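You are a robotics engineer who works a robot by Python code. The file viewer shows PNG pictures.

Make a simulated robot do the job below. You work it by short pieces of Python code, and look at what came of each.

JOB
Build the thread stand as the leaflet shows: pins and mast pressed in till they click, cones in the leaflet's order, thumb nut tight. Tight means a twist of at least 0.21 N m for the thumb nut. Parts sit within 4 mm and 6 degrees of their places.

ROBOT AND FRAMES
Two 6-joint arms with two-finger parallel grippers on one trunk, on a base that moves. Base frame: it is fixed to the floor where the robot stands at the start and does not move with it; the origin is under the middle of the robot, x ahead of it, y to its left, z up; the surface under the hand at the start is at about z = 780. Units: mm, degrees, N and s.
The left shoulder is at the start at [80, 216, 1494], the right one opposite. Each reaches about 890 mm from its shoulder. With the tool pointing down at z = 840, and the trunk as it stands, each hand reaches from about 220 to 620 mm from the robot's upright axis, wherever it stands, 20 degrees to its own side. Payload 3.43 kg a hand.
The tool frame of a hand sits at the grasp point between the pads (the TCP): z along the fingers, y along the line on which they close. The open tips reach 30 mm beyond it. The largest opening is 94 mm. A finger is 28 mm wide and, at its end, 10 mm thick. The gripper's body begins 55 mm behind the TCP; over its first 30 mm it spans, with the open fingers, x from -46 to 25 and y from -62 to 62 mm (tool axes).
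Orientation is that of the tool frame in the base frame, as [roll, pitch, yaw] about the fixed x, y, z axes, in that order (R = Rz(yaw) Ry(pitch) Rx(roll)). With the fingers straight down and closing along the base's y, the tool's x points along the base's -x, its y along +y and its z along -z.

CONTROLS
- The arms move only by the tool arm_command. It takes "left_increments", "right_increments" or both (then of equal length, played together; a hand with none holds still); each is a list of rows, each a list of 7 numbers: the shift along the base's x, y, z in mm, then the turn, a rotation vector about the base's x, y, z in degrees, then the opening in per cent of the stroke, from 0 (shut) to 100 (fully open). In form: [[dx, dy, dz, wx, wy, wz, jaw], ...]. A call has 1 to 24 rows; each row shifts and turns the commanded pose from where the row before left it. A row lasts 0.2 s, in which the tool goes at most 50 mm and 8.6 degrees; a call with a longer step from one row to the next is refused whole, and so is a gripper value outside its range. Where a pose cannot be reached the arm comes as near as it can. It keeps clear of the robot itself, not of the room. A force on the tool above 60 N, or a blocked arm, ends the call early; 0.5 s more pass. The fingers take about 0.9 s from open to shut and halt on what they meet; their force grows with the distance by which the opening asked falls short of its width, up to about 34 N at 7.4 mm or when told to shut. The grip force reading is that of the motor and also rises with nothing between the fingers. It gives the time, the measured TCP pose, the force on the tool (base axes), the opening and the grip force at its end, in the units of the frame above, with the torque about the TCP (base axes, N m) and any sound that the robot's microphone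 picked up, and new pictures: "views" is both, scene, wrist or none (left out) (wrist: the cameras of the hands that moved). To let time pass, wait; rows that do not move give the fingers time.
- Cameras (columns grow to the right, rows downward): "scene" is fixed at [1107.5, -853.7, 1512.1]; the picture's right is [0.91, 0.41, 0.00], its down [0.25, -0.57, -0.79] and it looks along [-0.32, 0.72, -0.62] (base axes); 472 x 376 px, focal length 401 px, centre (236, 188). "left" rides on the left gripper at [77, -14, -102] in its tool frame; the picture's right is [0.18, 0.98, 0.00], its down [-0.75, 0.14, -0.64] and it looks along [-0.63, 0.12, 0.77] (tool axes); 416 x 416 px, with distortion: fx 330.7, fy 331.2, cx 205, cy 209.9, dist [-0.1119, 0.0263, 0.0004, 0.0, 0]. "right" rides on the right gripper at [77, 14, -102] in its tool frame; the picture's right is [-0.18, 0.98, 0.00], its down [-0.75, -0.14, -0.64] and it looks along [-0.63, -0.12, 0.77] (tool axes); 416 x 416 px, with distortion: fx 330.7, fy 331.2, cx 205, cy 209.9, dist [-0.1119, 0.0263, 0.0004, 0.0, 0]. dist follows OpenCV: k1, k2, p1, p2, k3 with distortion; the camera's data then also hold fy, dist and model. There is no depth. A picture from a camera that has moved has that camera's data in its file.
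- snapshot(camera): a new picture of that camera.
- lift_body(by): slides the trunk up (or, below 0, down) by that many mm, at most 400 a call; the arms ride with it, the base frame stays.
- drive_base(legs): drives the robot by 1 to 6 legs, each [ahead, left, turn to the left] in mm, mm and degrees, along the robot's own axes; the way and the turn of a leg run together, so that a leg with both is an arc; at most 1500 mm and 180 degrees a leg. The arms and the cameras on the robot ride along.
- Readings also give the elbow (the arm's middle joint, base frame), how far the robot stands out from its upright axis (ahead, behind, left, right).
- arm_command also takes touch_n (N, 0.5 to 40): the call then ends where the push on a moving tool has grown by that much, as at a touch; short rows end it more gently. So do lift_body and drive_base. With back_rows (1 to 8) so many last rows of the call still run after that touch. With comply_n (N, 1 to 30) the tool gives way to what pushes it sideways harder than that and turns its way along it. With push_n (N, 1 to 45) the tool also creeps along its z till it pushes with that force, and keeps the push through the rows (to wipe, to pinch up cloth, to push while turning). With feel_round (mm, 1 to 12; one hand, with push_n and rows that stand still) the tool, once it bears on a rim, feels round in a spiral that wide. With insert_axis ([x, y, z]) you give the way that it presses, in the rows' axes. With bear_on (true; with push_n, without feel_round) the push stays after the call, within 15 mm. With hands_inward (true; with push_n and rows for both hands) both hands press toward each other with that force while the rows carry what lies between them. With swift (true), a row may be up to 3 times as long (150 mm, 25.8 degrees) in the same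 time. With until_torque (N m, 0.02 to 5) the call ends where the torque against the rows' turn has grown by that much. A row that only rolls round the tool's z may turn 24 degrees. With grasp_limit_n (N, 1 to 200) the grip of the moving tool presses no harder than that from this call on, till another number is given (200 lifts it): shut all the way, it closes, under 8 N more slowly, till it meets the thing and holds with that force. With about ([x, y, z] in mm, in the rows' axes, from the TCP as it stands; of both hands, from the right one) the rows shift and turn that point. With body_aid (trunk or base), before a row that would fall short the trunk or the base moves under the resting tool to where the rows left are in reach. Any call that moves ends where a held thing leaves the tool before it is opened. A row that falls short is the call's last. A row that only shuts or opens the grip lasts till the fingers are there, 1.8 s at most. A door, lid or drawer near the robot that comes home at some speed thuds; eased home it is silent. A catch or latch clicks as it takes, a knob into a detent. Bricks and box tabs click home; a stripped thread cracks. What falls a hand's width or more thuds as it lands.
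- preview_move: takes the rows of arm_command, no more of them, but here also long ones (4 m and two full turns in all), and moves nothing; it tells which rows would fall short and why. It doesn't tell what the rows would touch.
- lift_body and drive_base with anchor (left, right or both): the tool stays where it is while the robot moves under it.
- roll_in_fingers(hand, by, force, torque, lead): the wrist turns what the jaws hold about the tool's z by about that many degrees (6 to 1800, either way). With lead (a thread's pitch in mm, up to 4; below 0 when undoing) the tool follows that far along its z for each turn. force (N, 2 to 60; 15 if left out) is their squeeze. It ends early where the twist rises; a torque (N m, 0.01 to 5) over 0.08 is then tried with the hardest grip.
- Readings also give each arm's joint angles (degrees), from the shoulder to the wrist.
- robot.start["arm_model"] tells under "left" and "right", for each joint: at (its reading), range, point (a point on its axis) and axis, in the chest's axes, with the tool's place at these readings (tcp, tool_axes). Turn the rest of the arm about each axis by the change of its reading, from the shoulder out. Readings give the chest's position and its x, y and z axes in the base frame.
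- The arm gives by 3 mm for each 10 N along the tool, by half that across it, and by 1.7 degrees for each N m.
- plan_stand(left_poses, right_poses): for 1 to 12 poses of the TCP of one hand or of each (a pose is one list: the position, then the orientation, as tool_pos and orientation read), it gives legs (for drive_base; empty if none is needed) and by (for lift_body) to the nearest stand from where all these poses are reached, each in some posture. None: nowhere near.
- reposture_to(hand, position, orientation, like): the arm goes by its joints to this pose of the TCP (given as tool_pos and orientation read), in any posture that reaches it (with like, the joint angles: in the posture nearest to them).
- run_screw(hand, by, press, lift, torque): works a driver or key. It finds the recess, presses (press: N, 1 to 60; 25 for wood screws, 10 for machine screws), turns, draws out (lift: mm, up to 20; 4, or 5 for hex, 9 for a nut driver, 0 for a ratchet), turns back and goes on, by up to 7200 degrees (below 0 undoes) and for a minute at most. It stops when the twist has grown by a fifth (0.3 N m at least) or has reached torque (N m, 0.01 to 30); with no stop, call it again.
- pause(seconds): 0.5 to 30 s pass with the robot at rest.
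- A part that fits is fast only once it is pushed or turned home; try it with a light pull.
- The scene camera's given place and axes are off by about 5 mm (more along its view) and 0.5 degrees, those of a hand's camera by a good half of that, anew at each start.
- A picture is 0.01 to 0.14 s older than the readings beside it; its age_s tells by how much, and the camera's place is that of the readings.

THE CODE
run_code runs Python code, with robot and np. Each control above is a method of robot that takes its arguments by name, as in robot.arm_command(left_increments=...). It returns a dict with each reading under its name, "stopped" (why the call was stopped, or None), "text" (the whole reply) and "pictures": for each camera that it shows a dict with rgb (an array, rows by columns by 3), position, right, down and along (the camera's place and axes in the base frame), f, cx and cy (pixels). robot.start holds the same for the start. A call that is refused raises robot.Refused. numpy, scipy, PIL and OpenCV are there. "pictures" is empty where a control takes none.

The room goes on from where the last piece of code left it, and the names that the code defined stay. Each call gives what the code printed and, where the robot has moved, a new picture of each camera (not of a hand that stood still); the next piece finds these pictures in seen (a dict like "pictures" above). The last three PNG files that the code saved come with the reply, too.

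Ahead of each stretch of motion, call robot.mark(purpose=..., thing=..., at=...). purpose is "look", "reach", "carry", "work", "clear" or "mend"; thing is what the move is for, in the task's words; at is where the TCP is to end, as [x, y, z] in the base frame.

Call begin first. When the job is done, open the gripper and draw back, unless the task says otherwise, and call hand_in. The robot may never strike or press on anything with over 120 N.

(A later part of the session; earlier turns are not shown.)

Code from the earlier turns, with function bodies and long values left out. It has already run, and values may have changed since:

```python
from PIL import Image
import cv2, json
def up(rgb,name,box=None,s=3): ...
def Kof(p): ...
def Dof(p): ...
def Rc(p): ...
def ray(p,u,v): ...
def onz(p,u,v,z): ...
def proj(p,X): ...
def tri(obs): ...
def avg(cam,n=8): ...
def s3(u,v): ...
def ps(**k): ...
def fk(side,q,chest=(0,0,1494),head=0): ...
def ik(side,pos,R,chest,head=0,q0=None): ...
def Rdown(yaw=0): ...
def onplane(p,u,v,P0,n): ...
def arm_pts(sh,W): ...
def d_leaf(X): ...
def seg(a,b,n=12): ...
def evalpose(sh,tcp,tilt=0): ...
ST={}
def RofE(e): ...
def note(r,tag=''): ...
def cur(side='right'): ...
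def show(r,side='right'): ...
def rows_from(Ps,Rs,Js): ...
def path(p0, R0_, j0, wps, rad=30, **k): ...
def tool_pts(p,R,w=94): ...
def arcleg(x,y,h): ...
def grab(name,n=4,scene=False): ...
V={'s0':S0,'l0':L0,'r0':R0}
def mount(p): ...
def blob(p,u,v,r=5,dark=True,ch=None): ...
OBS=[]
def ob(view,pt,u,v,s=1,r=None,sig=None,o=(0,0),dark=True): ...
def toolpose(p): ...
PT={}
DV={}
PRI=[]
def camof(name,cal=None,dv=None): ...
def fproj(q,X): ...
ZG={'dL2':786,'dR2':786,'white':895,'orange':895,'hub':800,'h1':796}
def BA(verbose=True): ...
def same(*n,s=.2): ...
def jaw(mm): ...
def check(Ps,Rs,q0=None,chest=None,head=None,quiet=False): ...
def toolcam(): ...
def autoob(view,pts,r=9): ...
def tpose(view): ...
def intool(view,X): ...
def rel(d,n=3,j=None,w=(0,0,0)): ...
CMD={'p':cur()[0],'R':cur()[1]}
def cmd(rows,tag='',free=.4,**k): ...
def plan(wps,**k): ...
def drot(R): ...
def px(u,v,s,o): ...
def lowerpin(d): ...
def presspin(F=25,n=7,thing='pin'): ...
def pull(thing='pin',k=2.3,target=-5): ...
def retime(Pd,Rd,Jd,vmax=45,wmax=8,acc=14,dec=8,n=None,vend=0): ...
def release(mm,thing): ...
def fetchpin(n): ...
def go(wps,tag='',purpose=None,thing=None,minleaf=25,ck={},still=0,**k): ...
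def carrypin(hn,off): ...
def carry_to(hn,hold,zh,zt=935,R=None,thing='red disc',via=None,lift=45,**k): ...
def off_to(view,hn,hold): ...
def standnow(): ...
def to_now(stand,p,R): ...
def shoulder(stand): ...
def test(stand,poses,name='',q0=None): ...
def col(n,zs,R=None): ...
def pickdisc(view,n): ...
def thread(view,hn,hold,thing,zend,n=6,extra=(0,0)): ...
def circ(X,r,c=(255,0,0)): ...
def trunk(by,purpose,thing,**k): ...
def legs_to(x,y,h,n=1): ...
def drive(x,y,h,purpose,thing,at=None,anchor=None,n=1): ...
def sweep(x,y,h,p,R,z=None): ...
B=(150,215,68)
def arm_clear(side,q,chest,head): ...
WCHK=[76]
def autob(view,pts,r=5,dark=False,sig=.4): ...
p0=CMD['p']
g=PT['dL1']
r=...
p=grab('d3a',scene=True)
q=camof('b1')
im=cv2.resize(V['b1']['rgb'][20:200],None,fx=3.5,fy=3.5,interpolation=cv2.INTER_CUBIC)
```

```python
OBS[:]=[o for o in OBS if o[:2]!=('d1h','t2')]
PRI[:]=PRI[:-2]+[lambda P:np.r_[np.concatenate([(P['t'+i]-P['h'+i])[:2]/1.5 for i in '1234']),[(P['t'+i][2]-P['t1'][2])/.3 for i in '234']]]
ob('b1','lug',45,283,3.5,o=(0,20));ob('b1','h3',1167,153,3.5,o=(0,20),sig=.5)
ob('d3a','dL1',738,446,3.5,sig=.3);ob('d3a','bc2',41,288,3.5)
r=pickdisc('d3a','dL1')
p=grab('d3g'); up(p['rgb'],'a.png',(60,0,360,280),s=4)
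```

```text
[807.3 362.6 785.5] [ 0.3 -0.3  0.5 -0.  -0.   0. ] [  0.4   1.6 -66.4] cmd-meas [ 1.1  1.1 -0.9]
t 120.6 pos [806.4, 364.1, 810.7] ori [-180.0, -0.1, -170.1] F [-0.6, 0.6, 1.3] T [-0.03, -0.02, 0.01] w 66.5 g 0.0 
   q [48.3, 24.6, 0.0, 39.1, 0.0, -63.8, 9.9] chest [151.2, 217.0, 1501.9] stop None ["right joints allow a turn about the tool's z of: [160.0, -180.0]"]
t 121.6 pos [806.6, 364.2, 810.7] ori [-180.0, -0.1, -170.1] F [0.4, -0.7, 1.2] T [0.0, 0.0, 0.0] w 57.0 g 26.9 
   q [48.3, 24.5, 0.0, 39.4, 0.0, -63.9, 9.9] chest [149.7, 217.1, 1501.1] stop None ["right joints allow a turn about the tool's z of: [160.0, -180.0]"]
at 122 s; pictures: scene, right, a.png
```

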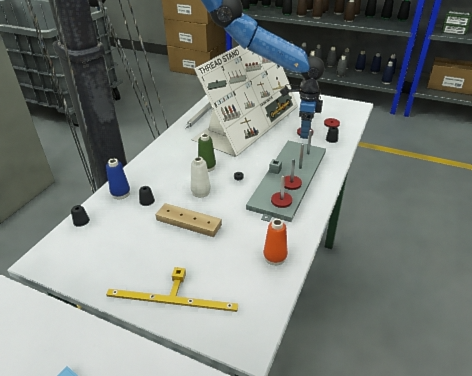

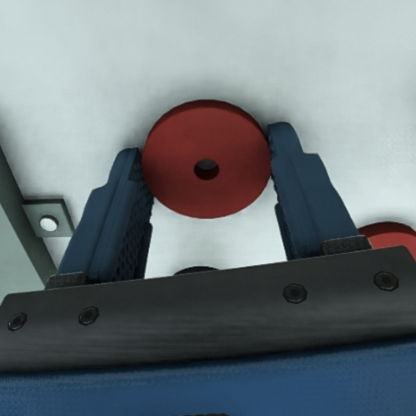

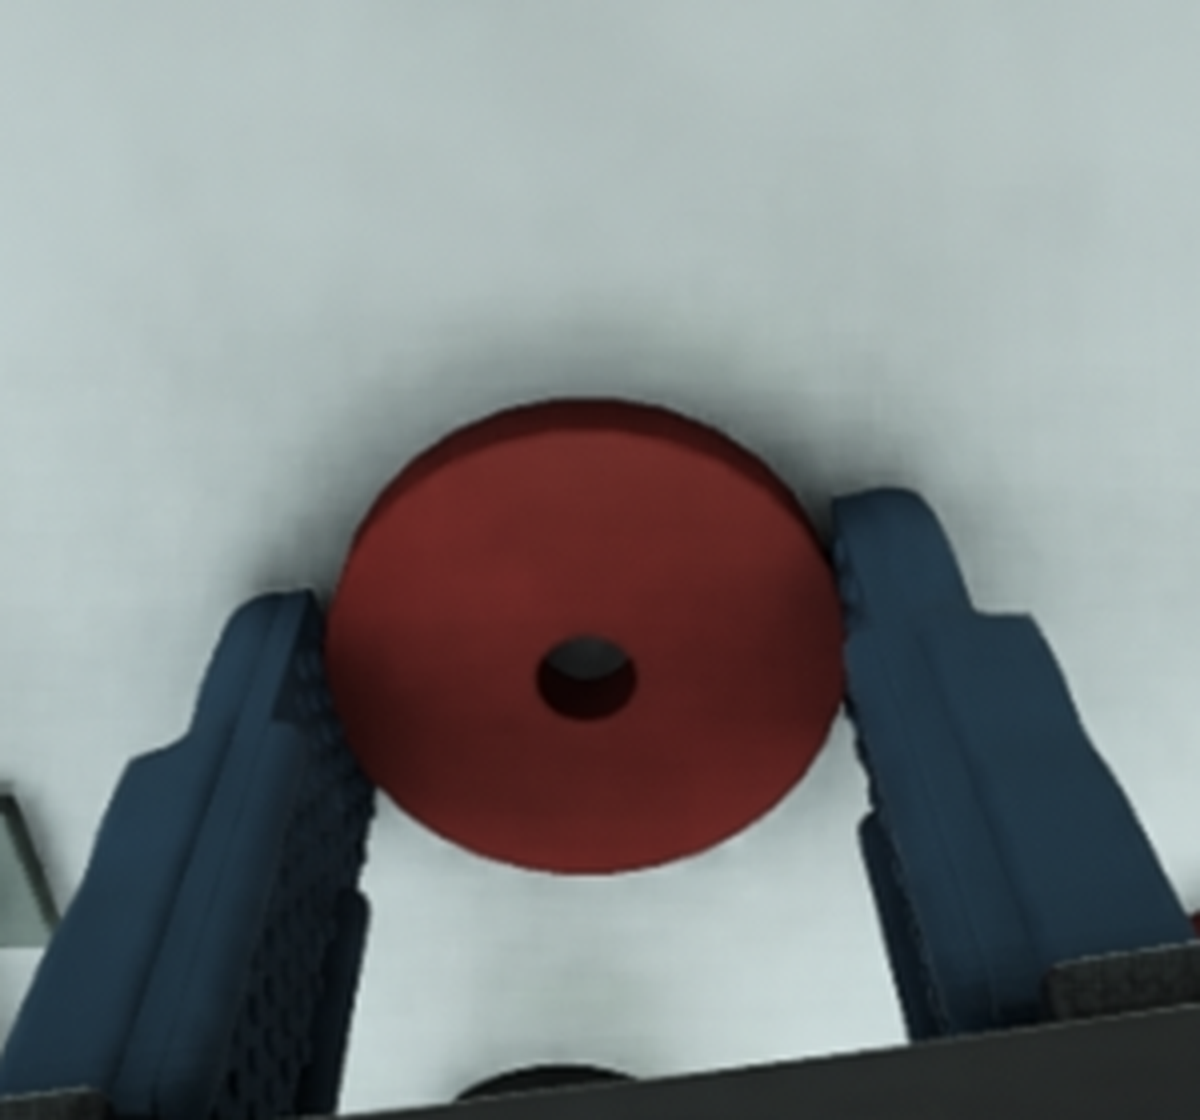

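```python
tc=toolcam(); hold=onz(tc,*px(586,677,4,(60,0)),25.2); print(hold)
r=carry_to('h3',hold,920,zt=933,R=Rdown(0),lift=75,via=[([820,310,933],None,None,30)],minleaf=45)
p=grab('d3h'); up(p['rgb'],'a.png',(0,0,416,290),s=3.5)
```

```text
[-0.8 -1.1 25.2]
rows 12 ikerr 0.0 leaf arm/tool [57.9 60.7] elbow z 1162 qmin [ 48.3  15.7  38.5  -0.  -92.1  -9.3] qmax [ 77.3  25.1  76.3   0.  -63.7   9.8]
t 124.5 pos [860.2, 131.0, 920.9] ori [179.7, 0.1, -179.6] F [-0.2, 0.0, 0.4] T [-0.02, -0.01, -0.01] w 57.0 g 26.5 
   q [77.5, 22.1, 0.0, 64.9, 0.2, -86.9, -9.7] chest [149.8, 217.1, 1501.1] stop None ["right joints allow a turn about the tool's z of: [180.0, -160.0]"]
at 125 s; pictures: scene, right, a.png
```

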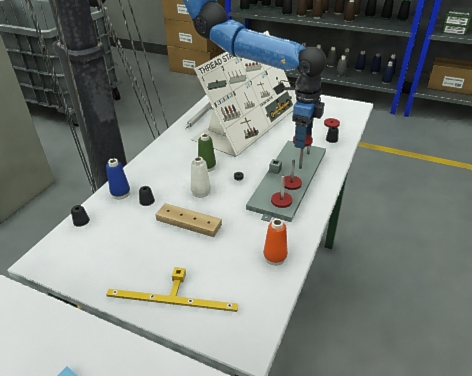

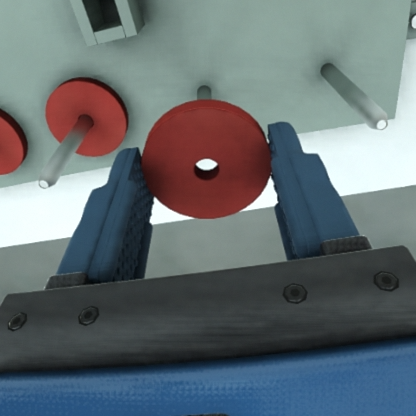

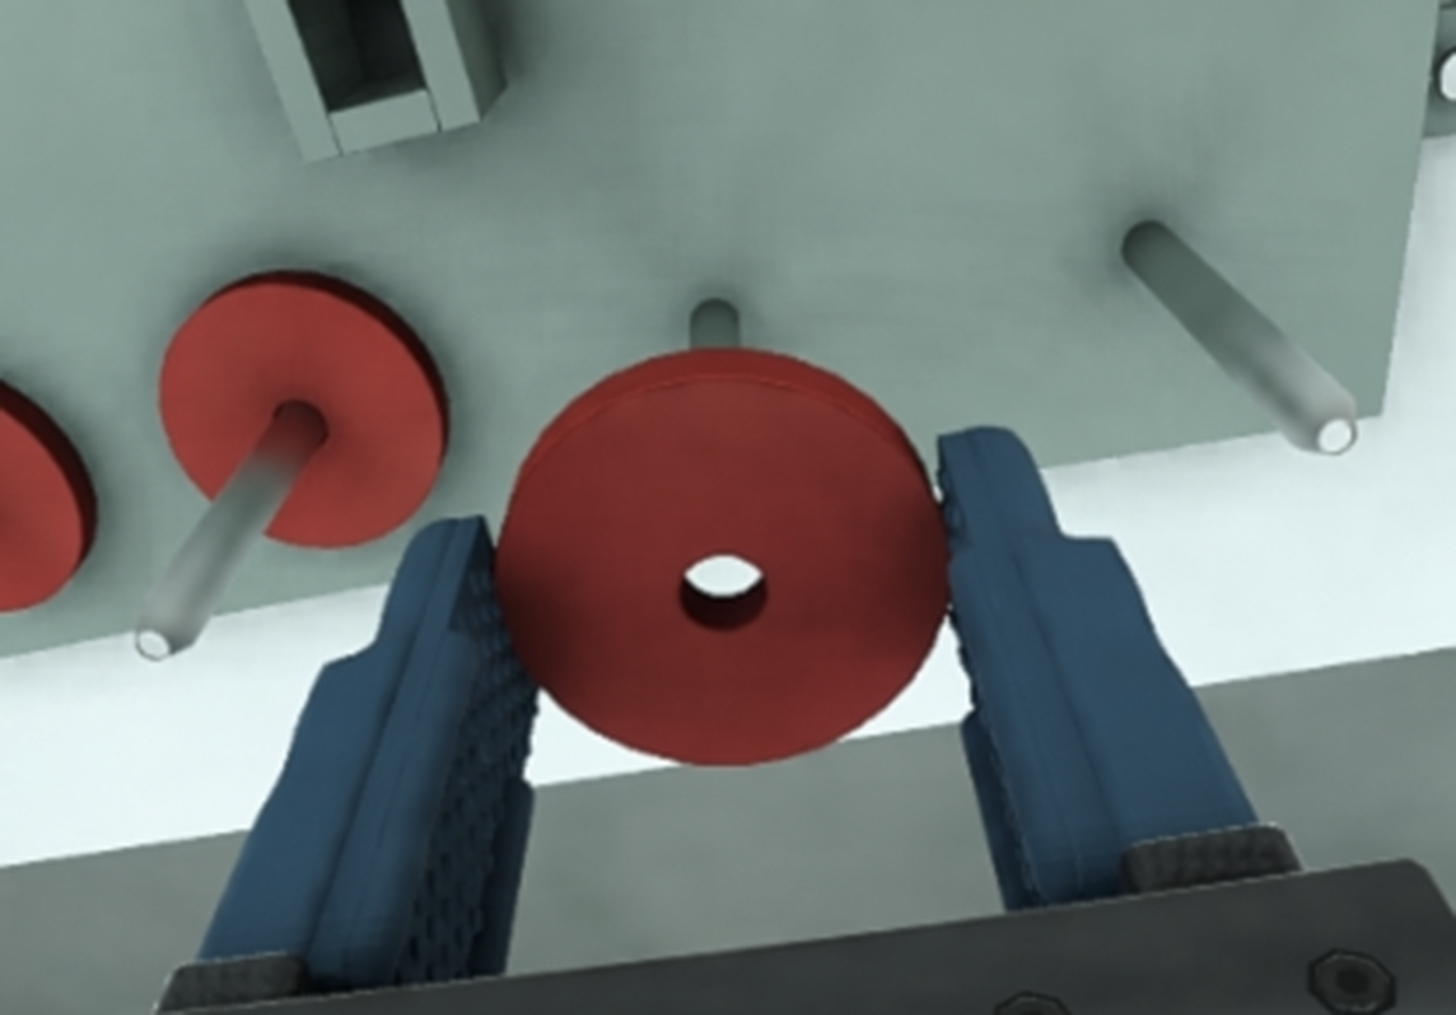

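```python
ob('d3h','h3',715,323,3.5,sig=.5);ob('d3h','h4',1147,246,3.5,sig=.5);ob('d3h','t4',1335,435,3.5,sig=.4);ob('d3h','t2',153,643,3.5,sig=.5);ob('d3h','bc1',1383,412,3.5)
ob('d3h','so1',305,161,3.5);ob('d3h','so2',480,121,3.5);ob('d3h','si1',329,114,3.5);ob('d3h','si2',427,88,3.5)
ob('a1','si1',358,563,3.5,sig=1);ob('a1','si2',409,579,3.5);ob('a1','si3',422,538,3.5);ob('a1','si4',371,516,3.5);ob('a1','so2',423,600,3.5,sig=1)
for n in ('so1','so2','si1','si2','si3','si4'): ZG[n]=826
PRI.append(same('sock','so1','so2','si1','si2','si3','si4'))
BA(False);print([PT['t'+i] for i in '1234'],np.round(DV['d3h'],2),[PT[n] for n in ('sock','so1','so2','si1','si2','si3','si4')])
def off_to(view,hn,hold):
    t,Rt=tpose(view); return (PT[hn]+[0,0,85.5])*.5+PT['t'+hn[1]]*.5-(t+Rt@hold)
r=thread('d3h','h3',hold,'red disc',831,n=5)
if not r['stopped']:
    r=cmd(rel([0,0,831-cur()[0][2]],6),'slide',free=0)
    if abs(r['right_contact_force'][2])<8: release(67,'red disc')
```

```text
[array([861.4, -38.8, 880.6]), array([862.5,  43.1, 880.6]), array([861. , 129.9, 880.6]), array([860.3, 214.8, 880.6])] [ 0.   0.6 -0.1  0.   0.  -0. ] [array([797.3,  87.4, 825.1]), array([811.8,  72.4, 825.1]), array([811.9, 101.8, 825.1]), array([806. ,  79. , 825.1]), array([805.5,  95.2, 825.1]), array([789.7,  94.8, 825.1]), array([789.6,  79.3, 825.1])]
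off [  0.3  -0.7 -15. ] cmd-meas [ 0.6  0.  -0.5]
t 126.3 pos [860.8, 129.4, 895.1] ori [179.6, 0.1, -179.6] F [0.3, 1.5, 0.4] T [0.02, 0.01, 0.01] w 57.0 g 26.5 
   q [77.8, 23.4, 0.0, 57.8, 0.3, -81.2, -10.0] chest [149.9, 217.1, 1501.1] stop None ["right joints allow a turn about the tool's z of: [180.0, -160.0]"]
t 127.7 pos [859.9, 131.0, 829.4] ori [179.6, 0.2, -179.6] F [1.7, 1.3, 1.3] T [0.02, -0.04, -0.02] w 57.0 g 27.0 
   q [77.7, 31.1, 0.0, 32.1, 0.3, -63.0, -10.1] chest [150.2, 217.0, 1501.1] stop None ["right joints allow a turn about the tool's z of: [180.0, -160.0]"]
t 128.5 pos [859.5, 130.8, 829.3] ori [179.9, 0.1, 179.9] F [-0.1, -0.3, 1.1] T [0.01, 0.01, -0.01] w 66.9 g 0.1 
   q [77.7, 31.5, 0.0, 31.1, 0.2, -62.7, -9.6] chest [149.4, 217.0, 1501.1] stop None ["right joints allow a turn about the tool's z of: [180.0, -160.0]"]
at 129 s; pictures: scene, right
```

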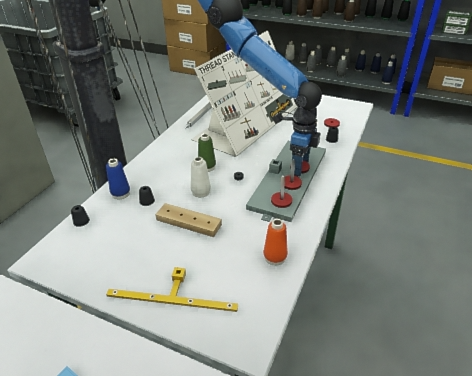

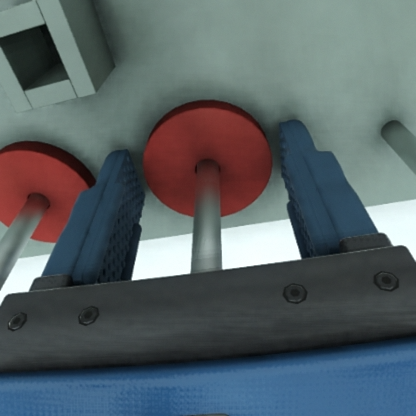

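```python
p0=CMD['p'];g=PT['dL2'];print(g)
r=go([([p0[0],p0[1],938],None,None,22),([g[0],g[1],958],Rdown(10),jaw(78))],'over dL2','reach','red disc',minleaf=45)
o=check([CMD['p']-[0,0,108],CMD['p']-[0,0,147]],[CMD['R']]*2,chest=np.array(ST['chest position'])-[0,0,108])
assert o[:,1:3].min()>45
r=trunk(-108,'reach','red disc')
p=grab('d4a',scene=True); up(p['rgb'],'a.png',(0,0,416,290),s=3.5)
```

```text
[876.7 464.3 785.4]
rows 14 ikerr 0.0 leaf arm/tool [ 84.7 152.6] elbow z 1177 qmin [ 40.9  21.2  31.6  -0.  -91.5  -9.7] qmax [ 77.4  36.8  70.1   0.1 -63.   17.1]
t 132.0 pos [877.5, 463.6, 959.1] ori [-179.7, -0.2, -170.2] F [0.6, 0.3, 0.1] T [-0.02, 0.02, -0.01] w 77.8 g 0.1 
   q [41.1, 37.1, 0.0, 46.6, -0.3, -83.9, 17.3] chest [149.8, 217.1, 1501.1] stop None ["right joints allow a turn about the tool's z of: [150.0, -190.0]"]
rows 1 ikerr 0.0 leaf arm/tool [ 53.1 103.9] elbow z 1126 qmin [ 40.9  36.8  32.   -0.1 -84.1  17.2] qmax [ 40.9  41.   47.1  -0.1 -73.2  17.2]
t 133.8 pos [879.0, 464.0, 851.6] ori [-179.7, -0.2, -170.2] F [0.1, 0.6, -0.8] T [-0.01, 0.0, -0.02] w 77.8 g 0.0 
   q [41.1, 37.0, 0.0, 46.8, -0.3, -84.0, 17.3] chest [149.7, 216.1, 1394.2] stop None []
at 134 s; pictures: scene, right, left, a.png
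```

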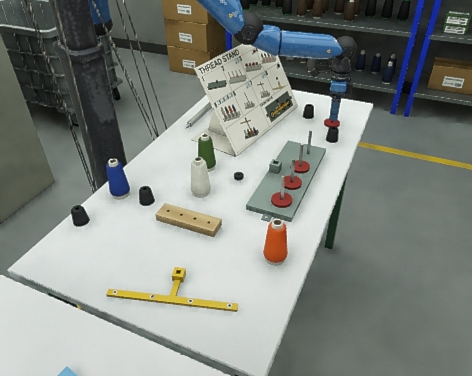

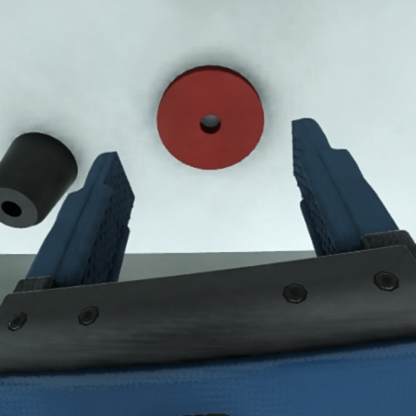

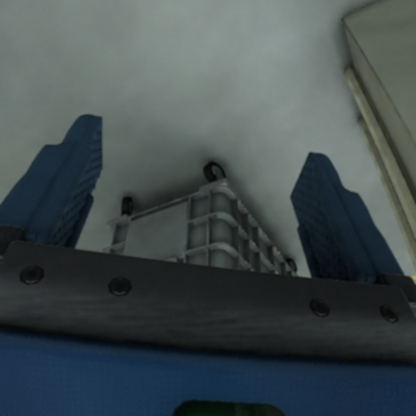

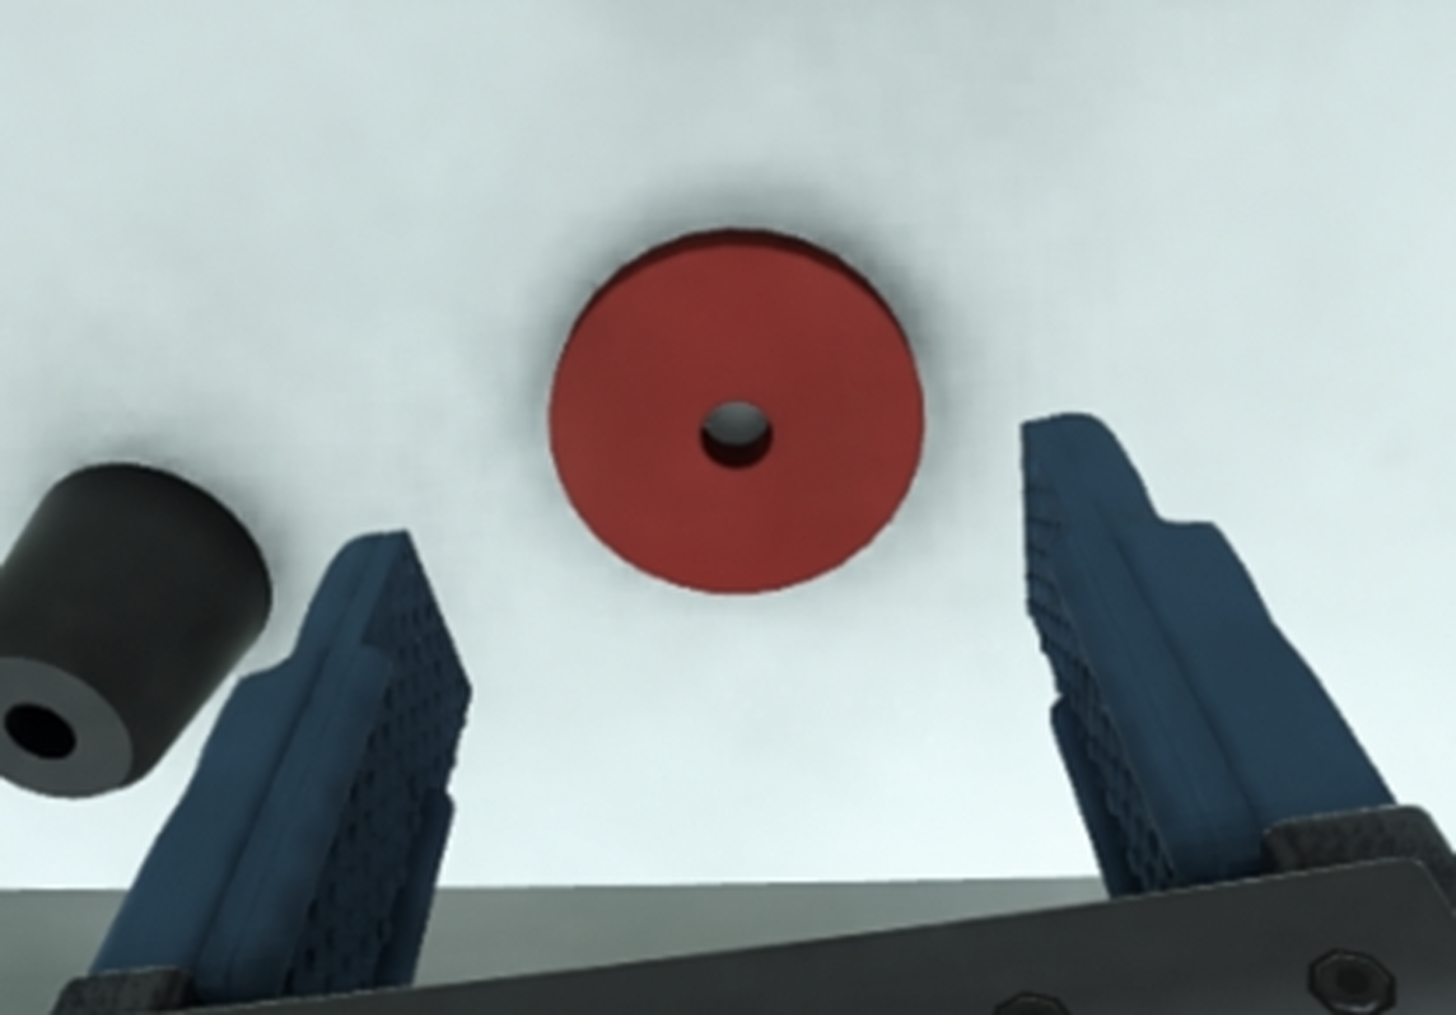

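```python
ob('d4a','dL2',736,434,3.5,sig=.3);ob('d4a','kL1',40,730,3.5,sig=.4)
r=pickdisc('d4a','dL2'); print(PT['kL1'],PT['kL2'])
p=grab('d4g'); up(p['rgb'],'a.png',(60,0,360,280),s=4)
```

```text
[876.7 465.  785.4] [-0.1 -0.1 -0.1  0.   0.  -0. ] [ -2.2   1.  -66.2] cmd-meas [-1.   0.  -0.6]
t 135.2 pos [875.7, 465.7, 812.7] ori [-179.7, -0.2, -170.2] F [-0.6, 0.7, 0.8] T [-0.02, 0.02, 0.0] w 66.9 g 0.0 
   q [40.8, 40.2, 0.0, 33.7, -0.3, -74.1, 17.6] chest [150.0, 216.4, 1394.2] stop None ["right joints allow a turn about the tool's z of: [150.0, -190.0]"]
t 136.6 pos [875.7, 466.0, 813.1] ori [-179.7, -0.2, -170.2] F [-0.2, 0.0, -0.6] T [0.01, -0.02, 0.01] w 55.8 g 20.0 
   q [40.8, 40.3, 0.0, 33.7, -0.3, -74.2, 17.7] chest [149.9, 216.4, 1394.2] stop None ["right joints allow a turn about the tool's z of: [150.0, -190.0]"]
[905.1 358.3 820.9] [781.8 488.3 820.9]
at 137 s; pictures: scene, right, a.png
```

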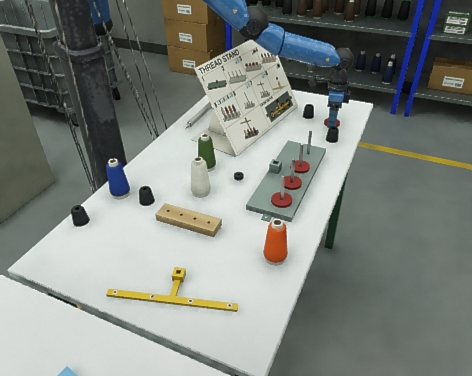

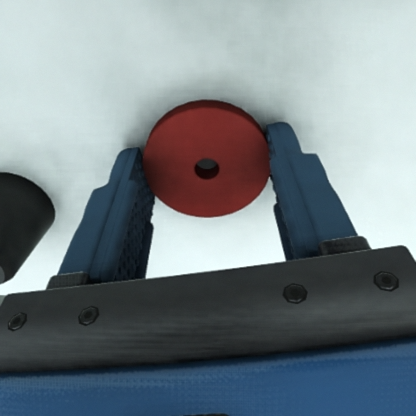

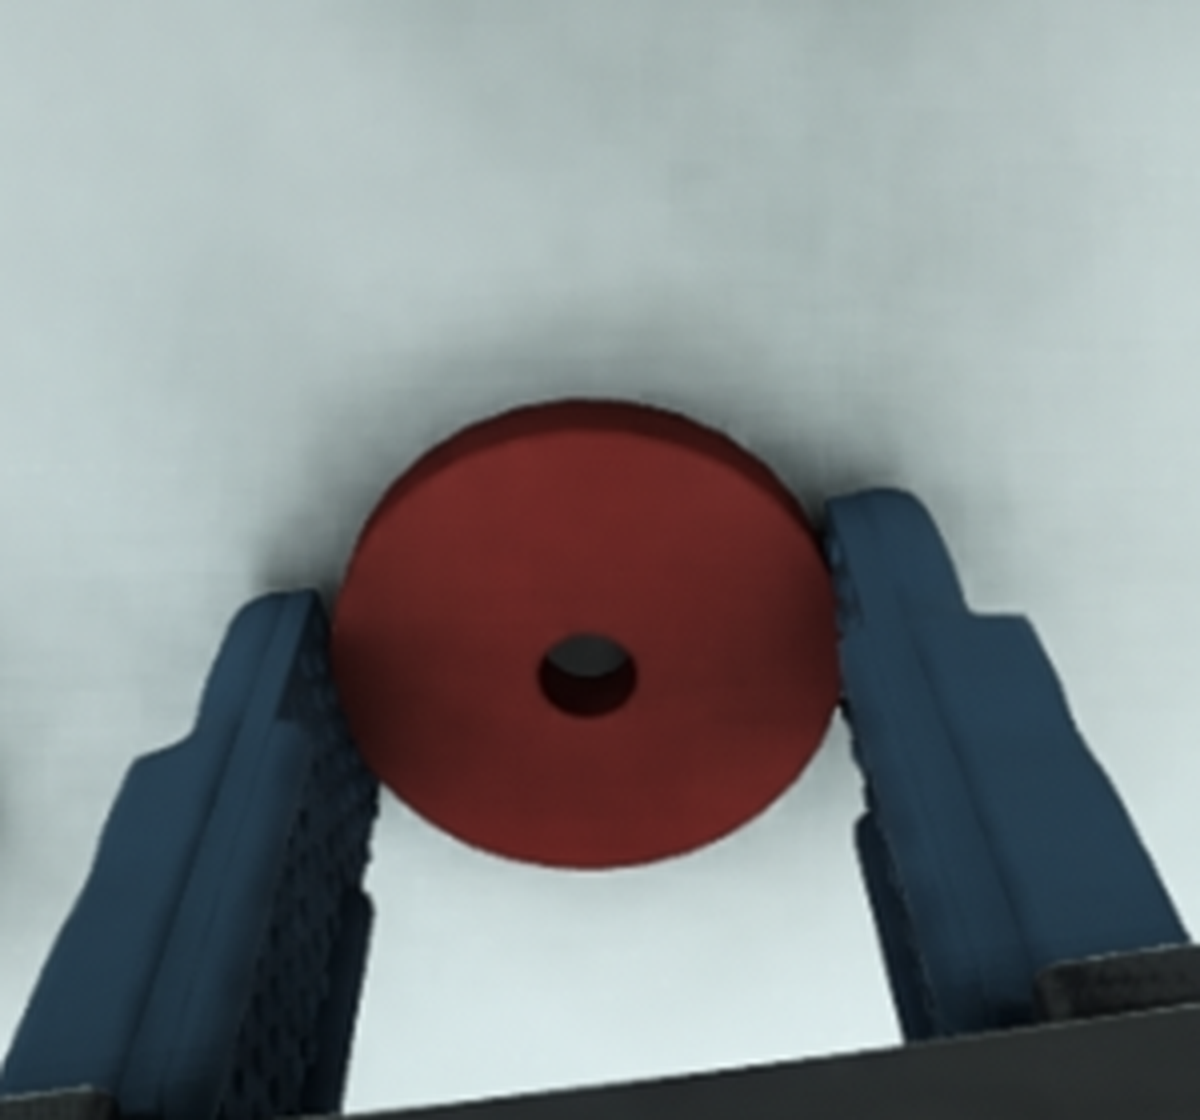

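```python
tc=toolcam(); hold=onz(tc,*px(588,674,4,(60,0)),27); print(hold)
r=trunk(106,'carry','red disc')
t=PT['h4']-Rdown(0)@hold
r=go([([t[0],t[1],930],Rdown(0),None,12),([t[0],t[1],921],None,None)],'hover h4','carry','red disc',still=2,minleaf=45)
p=grab('d4h'); up(p['rgb'],'a.png',(0,0,416,290),s=3.5)
```

```text
[-1.3 -0.9 27. ]
t 138.5 pos [876.3, 464.6, 918.8] ori [-179.7, -0.2, -170.2] F [1.0, 0.0, -0.4] T [0.02, 0.02, -0.03] w 55.8 g 20.0 
   q [40.8, 40.3, 0.0, 33.5, -0.3, -74.1, 17.6] chest [150.2, 216.6, 1500.5] stop None []
rows 10 ikerr 0.0 leaf arm/tool [ 82.4 156.5] elbow z 1175 qmin [ 40.8  20.8  31.9  -0.1 -89.3   0.7] qmax [ 67.3  41.   68.5  -0.  -73.   17.4]
t 141.0 pos [859.3, 214.3, 921.4] ori [179.8, 0.1, 179.9] F [-0.8, 0.2, -0.5] T [0.02, -0.01, 0.01] w 55.8 g 20.0 
   q [67.6, 20.5, 0.0, 67.8, 0.1, -88.3, 0.6] chest [150.2, 216.4, 1500.5] stop None ["right joints allow a turn about the tool's z of: [170.0, -170.0]"]
at 141 s; pictures: scene, right, left, a.png
```

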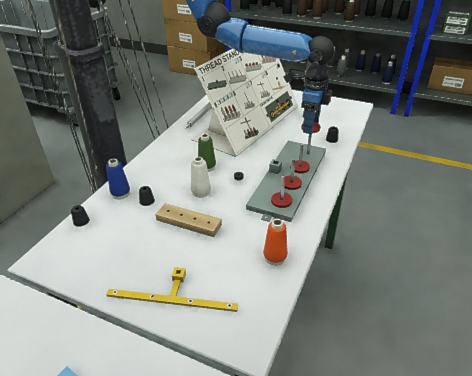

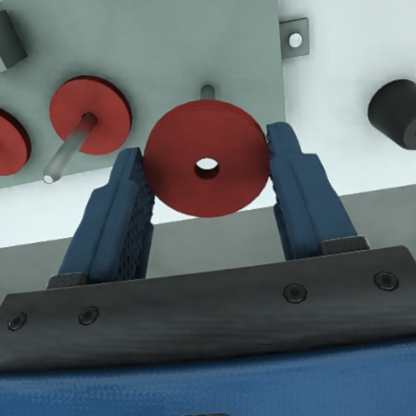

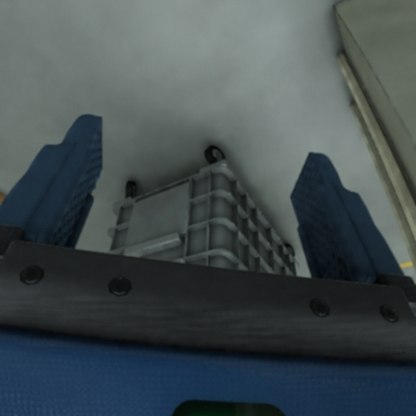

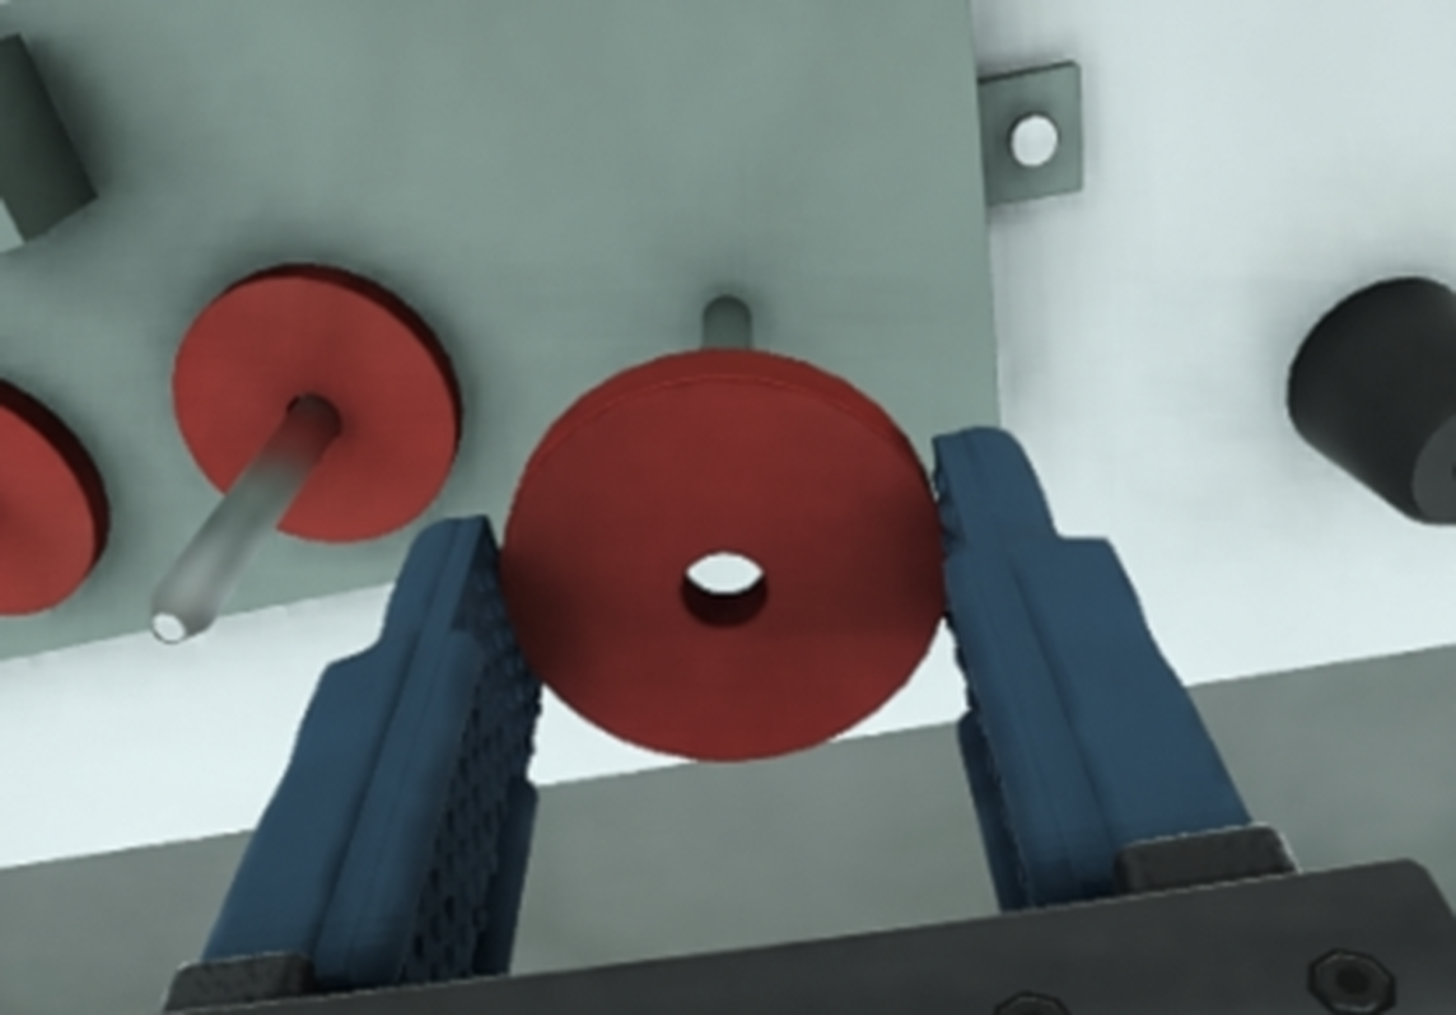

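```python
ob('d4h','h4',727,320,3.5,sig=.5);ob('d4h','t3',168,627,3.5,sig=.5);ob('d4h','so2',28,241,3.5)
ob('d4h','lug2',1034,140,3.5);ob('h4a','lug2',303.5,47.5);ob('d3a','lug2',265,624,3.5);ZG['lug2']=780
BA(False);print(np.round(DV['d4h'],2))
r=thread('d4h','h4',hold,'red disc',832,n=5)
if not r['stopped']:
    r=cmd(rel([0,0,832-cur()[0][2]],6),'slide',free=0)
    if abs(r['right_contact_force'][2])<8: release(67,'red disc')
q=camof('d4a');k=PT['kL1']
for nm,uv,z in (('top',[(131,745),(75,797),(15,657),(110,705)],k[2]),('foot',[(271,595),(130,463),(220,500),(70,473)],778)):
    print(nm,[round(float(np.linalg.norm((onz(q,*px(u,v,3.5,(0,0)),z)-k)[:2])*2),1) for u,v in uv])
print('hole',[round(float(np.linalg.norm((onz(q,*px(u,v,3.5,(0,0)),k[2])-k)[:2])*2),1) for u,v in [(5,720),(76,742),(50,758),(30,703)]])
```

```text
[ 0.2  0.1  0.6 -0.   0.   0.1]
off [ -0.5   1.1 -13.9] cmd-meas [ 0.3  0.8 -0.2]
t 142.8 pos [859.9, 215.7, 893.9] ori [179.7, 0.1, 179.9] F [0.0, -0.2, -0.5] T [0.04, 0.01, 0.04] w 55.8 g 19.7 
   q [67.5, 21.7, 0.0, 61.1, 0.1, -82.8, 0.6] chest [150.1, 216.4, 1500.5] stop None ["right joints allow a turn about the tool's z of: [170.0, -170.0]"]
t 144.3 pos [859.3, 216.8, 832.7] ori [179.8, 0.1, 179.9] F [2.1, 0.1, -0.4] T [0.01, -0.01, 0.02] w 55.8 g 20.0 
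   q [67.4, 27.4, 0.0, 39.9, 0.1, -67.3, 0.7] chest [150.2, 216.3, 1500.5] stop None ["right joints allow a turn about the tool's z of: [170.0, -170.0]"]
t 145.1 pos [859.2, 217.0, 832.4] ori [179.8, 0.1, 179.9] F [0.8, 0.3, 0.9] T [0.01, -0.01, -0.01] w 67.1 g 0.0 
   q [67.4, 27.4, 0.0, 39.7, 0.1, -67.1, 0.7] chest [149.9, 216.4, 1500.5] stop None ["right joints allow a turn about the tool's z of: [170.0, -170.0]"]
top [28.3, 27.8, 27.6, 27.9]
foot [45.7, 46.8, 48.0, 45.2]
hole [10.7, 11.1, 11.4, 10.5]
at 145 s; pictures: scene, right
```

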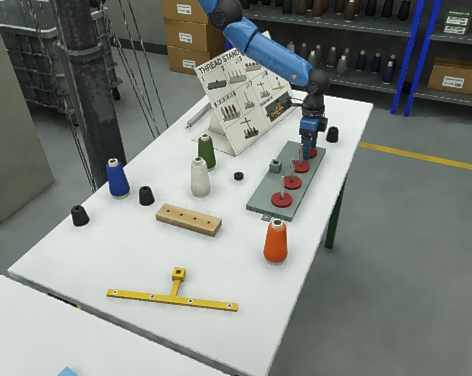

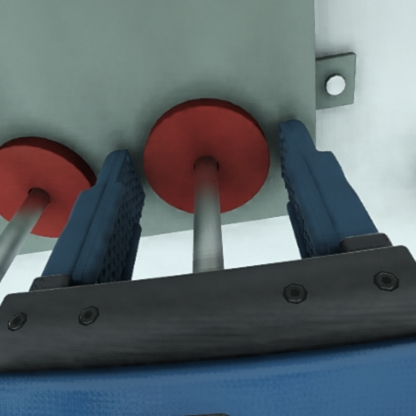

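```python
WCHK[0]=56
for yw in (0,20,40,60,80,100):
    o=check([np.r_[PT['kL2'][:2],z] for z in (880,829)],[Rdown(yw)]*2,quiet=True);print(yw,o[:,:3].T.tolist().__repr__()[:0],o[:,0].max().round(1),o[:,1].round(),o[:,2].round())
for sh in (1500,1470,1445,1430):
    o=check([np.r_[PT['kL1'][:2],z] for z in (880,829)]+[np.r_[PT[h][:2],z] for h in ('h4','h3') for z in (948,854)],[Rdown(10)]*6,chest=(150,216.4,sh),quiet=True);print(sh,o[:,0].round(),o[:,1].round(),o[:,6].round())
```

```text
0  0.0 [63. 76.] [55. 29.]
20  0.0 [63. 76.] [56. 30.]
40  0.0 [63. 76.] [58. 32.]
60  0.0 [63. 76.] [55. 30.]
80  0.0 [63. 76.] [57. 31.]
100  0.0 [63. 76.] [55. 30.]
1500 [ 2. 27. 65. 22. 61. 18.] [199. 168. 270. 208. 277. 216.] [12. 12.  2.  2.  2.  2.]
1470 [ 0. 12. 77. 37. 72. 33.] [135. 169. 270. 211. 274. 219.] [37. 12.  2.  2.  2.  2.]
1445 [ 0.  0. 86. 49. 81. 44.] [ 99. 162. 259. 213. 263. 221.] [46. 16.  2.  2.  2.  2.]
1430 [0. 0. 0. 0. 0. 0.] [ 81. 114.  18.  18.  26.  27.] [51. 31. 84. 67. 82. 65.]
at 145 s; pictures: none, as the robot has not moved
```

```python
p0=CMD['p'];g=PT['kL2']
r=go([([p0[0],p0[1],938],None,None,22),([g[0],g[1],930],Rdown(10),jaw(56),35),([g[0],g[1],872],None,None)],'over kL2','reach','cone holder',still=1,minleaf=40)
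p=grab('k1a',scene=True); up(p['rgb'],'a.png',(60,0,360,280),s=4)
```

```text
rows 14 ikerr 0.0 leaf arm/tool [63.1 49.8] elbow z 1167 qmin [ 33.3  17.6  38.3  -0.  -91.9   0.9] qmax [ 67.1  28.1  74.3   0.1 -66.4  24.7]
t 148.3 pos [779.0, 487.5, 871.6] ori [-179.8, 0.2, -169.9] F [-0.8, 0.2, -1.0] T [0.03, 0.0, 0.03] w 55.9 g 0.0 
   q [33.3, 24.5, 0.0, 52.4, -0.3, -76.7, 24.8] chest [149.8, 216.6, 1500.5] stop None ["right joints allow a turn about the tool's z of: [140.0, -190.0]"]
at 148 s; pictures: scene, right, a.png
```

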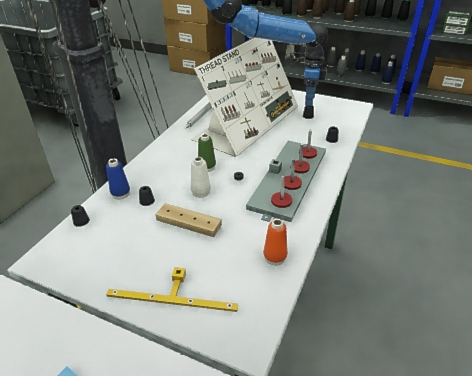

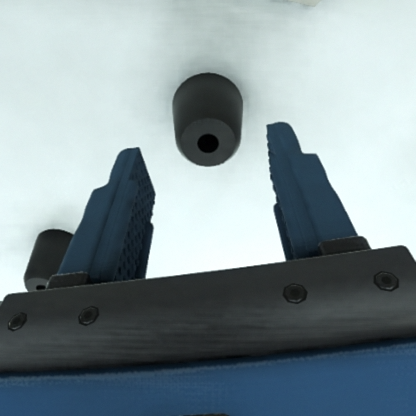

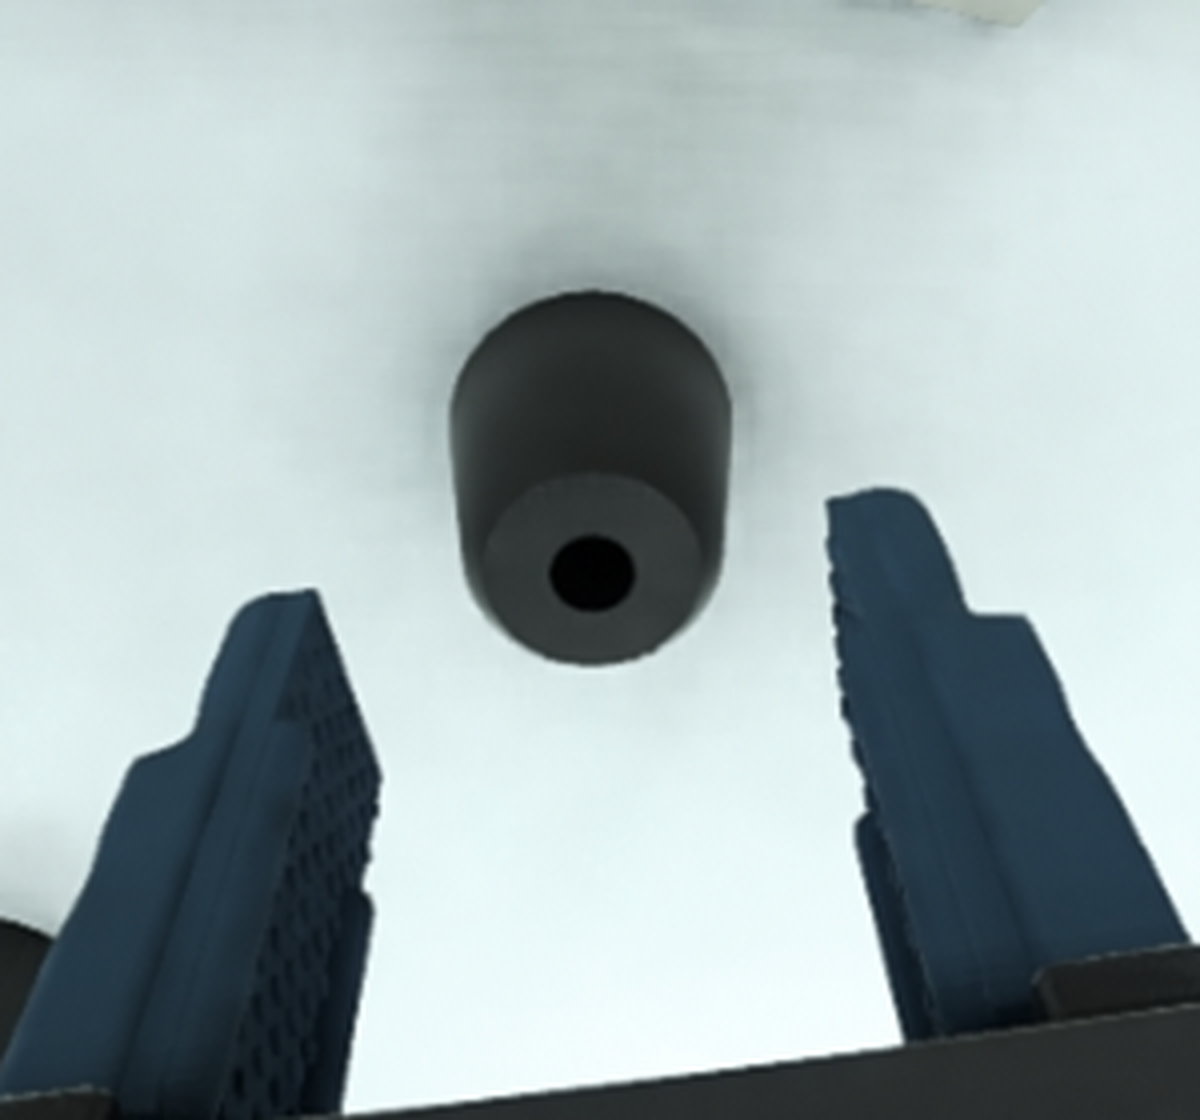

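```python
ob('k1a','kL2',592,573,4,o=(60,0),sig=.3)
def pickholder(view,n):
    BA(False);g=PT[n];t=tpose(view)[0];d=g-t;e=CMD['p']-cur()[0];print(g,np.round(DV[view],2),d,'cmd-meas',e);d=d-.6*e
    robot.mark(purpose='reach',thing='cone holder',at=[float(g[0]),float(g[1]),829])
    r=cmd(rel([d[0],d[1],d[2]+8],5,j=jaw(52)),'down',free=0)
    r=cmd([[0,0,0,0,0,0,jaw(31)]],'grip '+n,free=0);return r
r=pickholder('k1a','kL2')
p=grab('k1g'); up(np.clip(p['rgb']*1.6,0,255),'a.png',(60,0,360,280),s=4)
```

```text
[780.8 487.6 821. ] [ 0.2  0.1  0.1  0.  -0.   0. ] [  1.7   0.  -50.7] cmd-meas [1.8 0.6 0.2]
t 149.8 pos [780.9, 487.4, 829.6] ori [-179.9, 0.2, -169.9] F [0.9, 0.1, 0.7] T [-0.04, 0.01, 0.01] w 51.6 g 0.0 
   q [33.4, 30.6, 0.0, 33.7, -0.3, -64.1, 24.8] chest [149.9, 216.4, 1500.5] stop None ["right joints allow a turn about the tool's z of: [140.0, -190.0]"]
t 150.9 pos [780.4, 487.5, 829.1] ori [-179.8, 0.2, -169.9] F [-0.4, 0.1, -0.8] T [-0.02, -0.04, 0.01] w 36.6 g 26.6 
   q [33.3, 30.6, 0.0, 33.6, -0.3, -64.0, 24.8] chest [150.0, 216.5, 1500.5] stop None ["right joints allow a turn about the tool's z of: [140.0, -190.0]"]
at 151 s; pictures: scene, right, a.png
```

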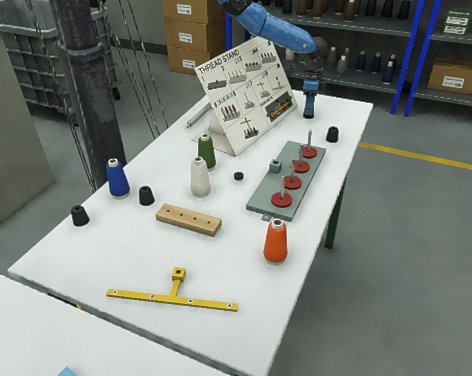

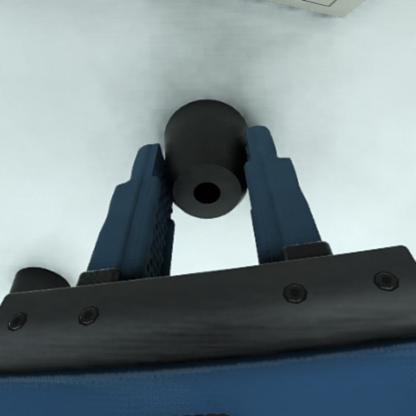

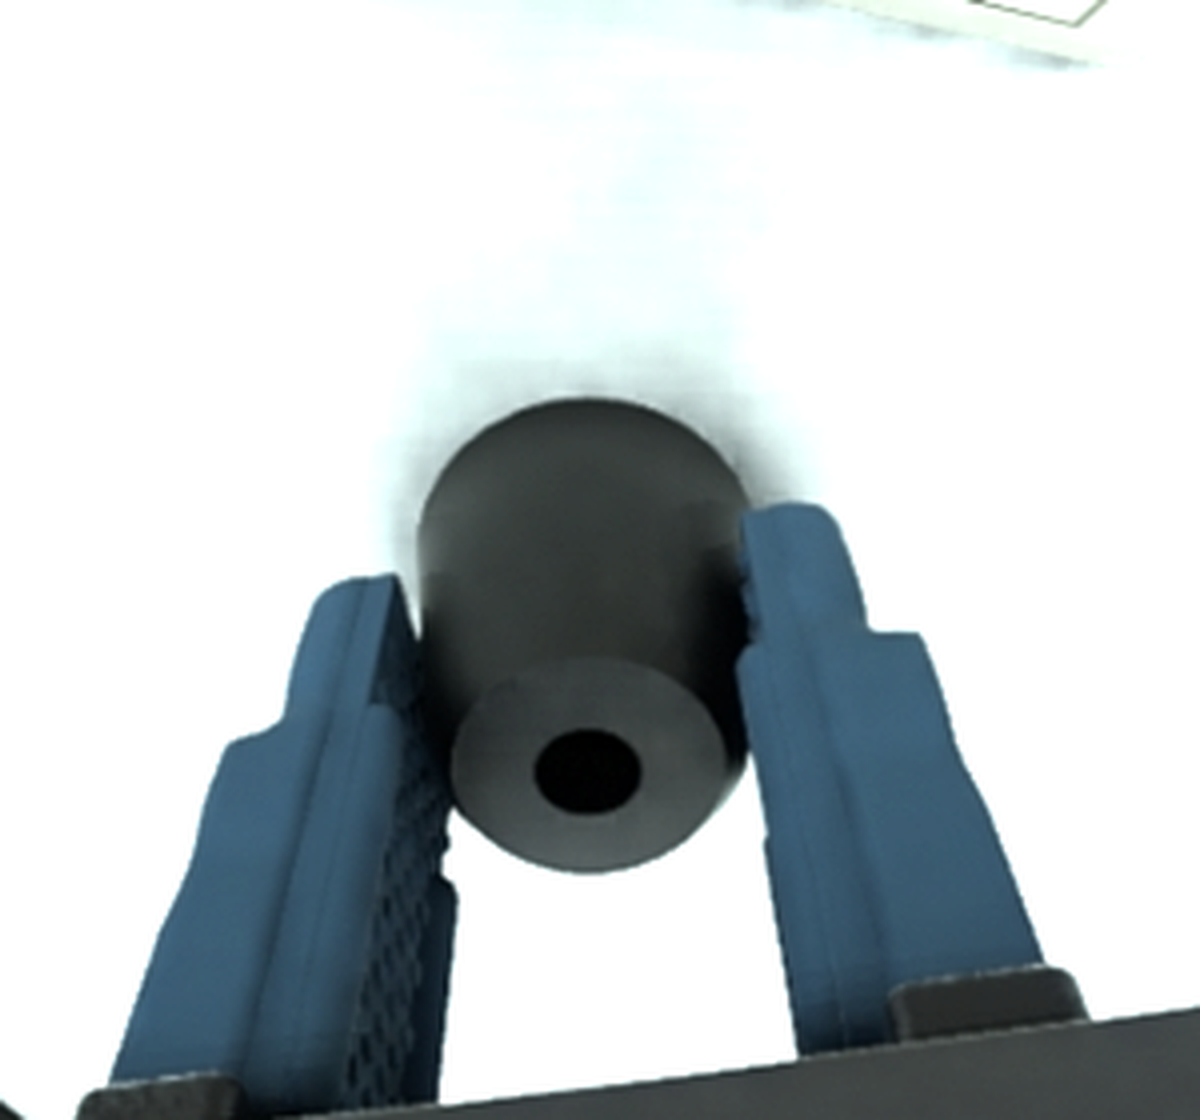

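```python
tc=toolcam(); hold=onz(tc,*px(588,771,4,(60,0)),8.2); print(hold); hold[2]=51.5
r=carry_to('h3',hold,939,zt=950,R=Rdown(0),lift=50,via=[([820,350,950],None,None,40)],minleaf=25,thing='cone holder')
p=grab('k1h'); up(np.clip(p['rgb']*1.3,0,255),'a.png',(0,0,416,290),s=3.5)
def cmpimg(a,b,box,name='b.png',s=6,g=1.6):
    A=V[a]['rgb'][box[1]:box[3],box[0]:box[2]];B_=V[b]['rgb'][box[1]:box[3],box[0]:box[2]];up(np.clip(np.hstack([A,B_])*g,0,255),name,s=s)
cmpimg('k1g','k1h',(150,85,270,230))
```

```text
[-1.  -0.7  8.2]
rows 14 ikerr 0.0 leaf arm/tool [62.2 27.5] elbow z 1164 qmin [ 33.3  16.6  30.5  -0.1 -95.   -9.3] qmax [ 77.3  32.   78.5  -0.  -62.5  24.8]
t 154.1 pos [862.1, 128.9, 941.5] ori [-180.0, -0.2, 179.8] F [0.8, -0.1, -0.5] T [-0.01, 0.04, -0.01] w 36.6 g 26.6 
   q [77.7, 22.0, 0.0, 69.0, 0.0, -91.1, -9.5] chest [150.0, 216.4, 1500.5] stop None ["right joints allow a turn about the tool's z of: [180.0, -160.0]"]
at 154 s; pictures: scene, right, a.png, b.png
```

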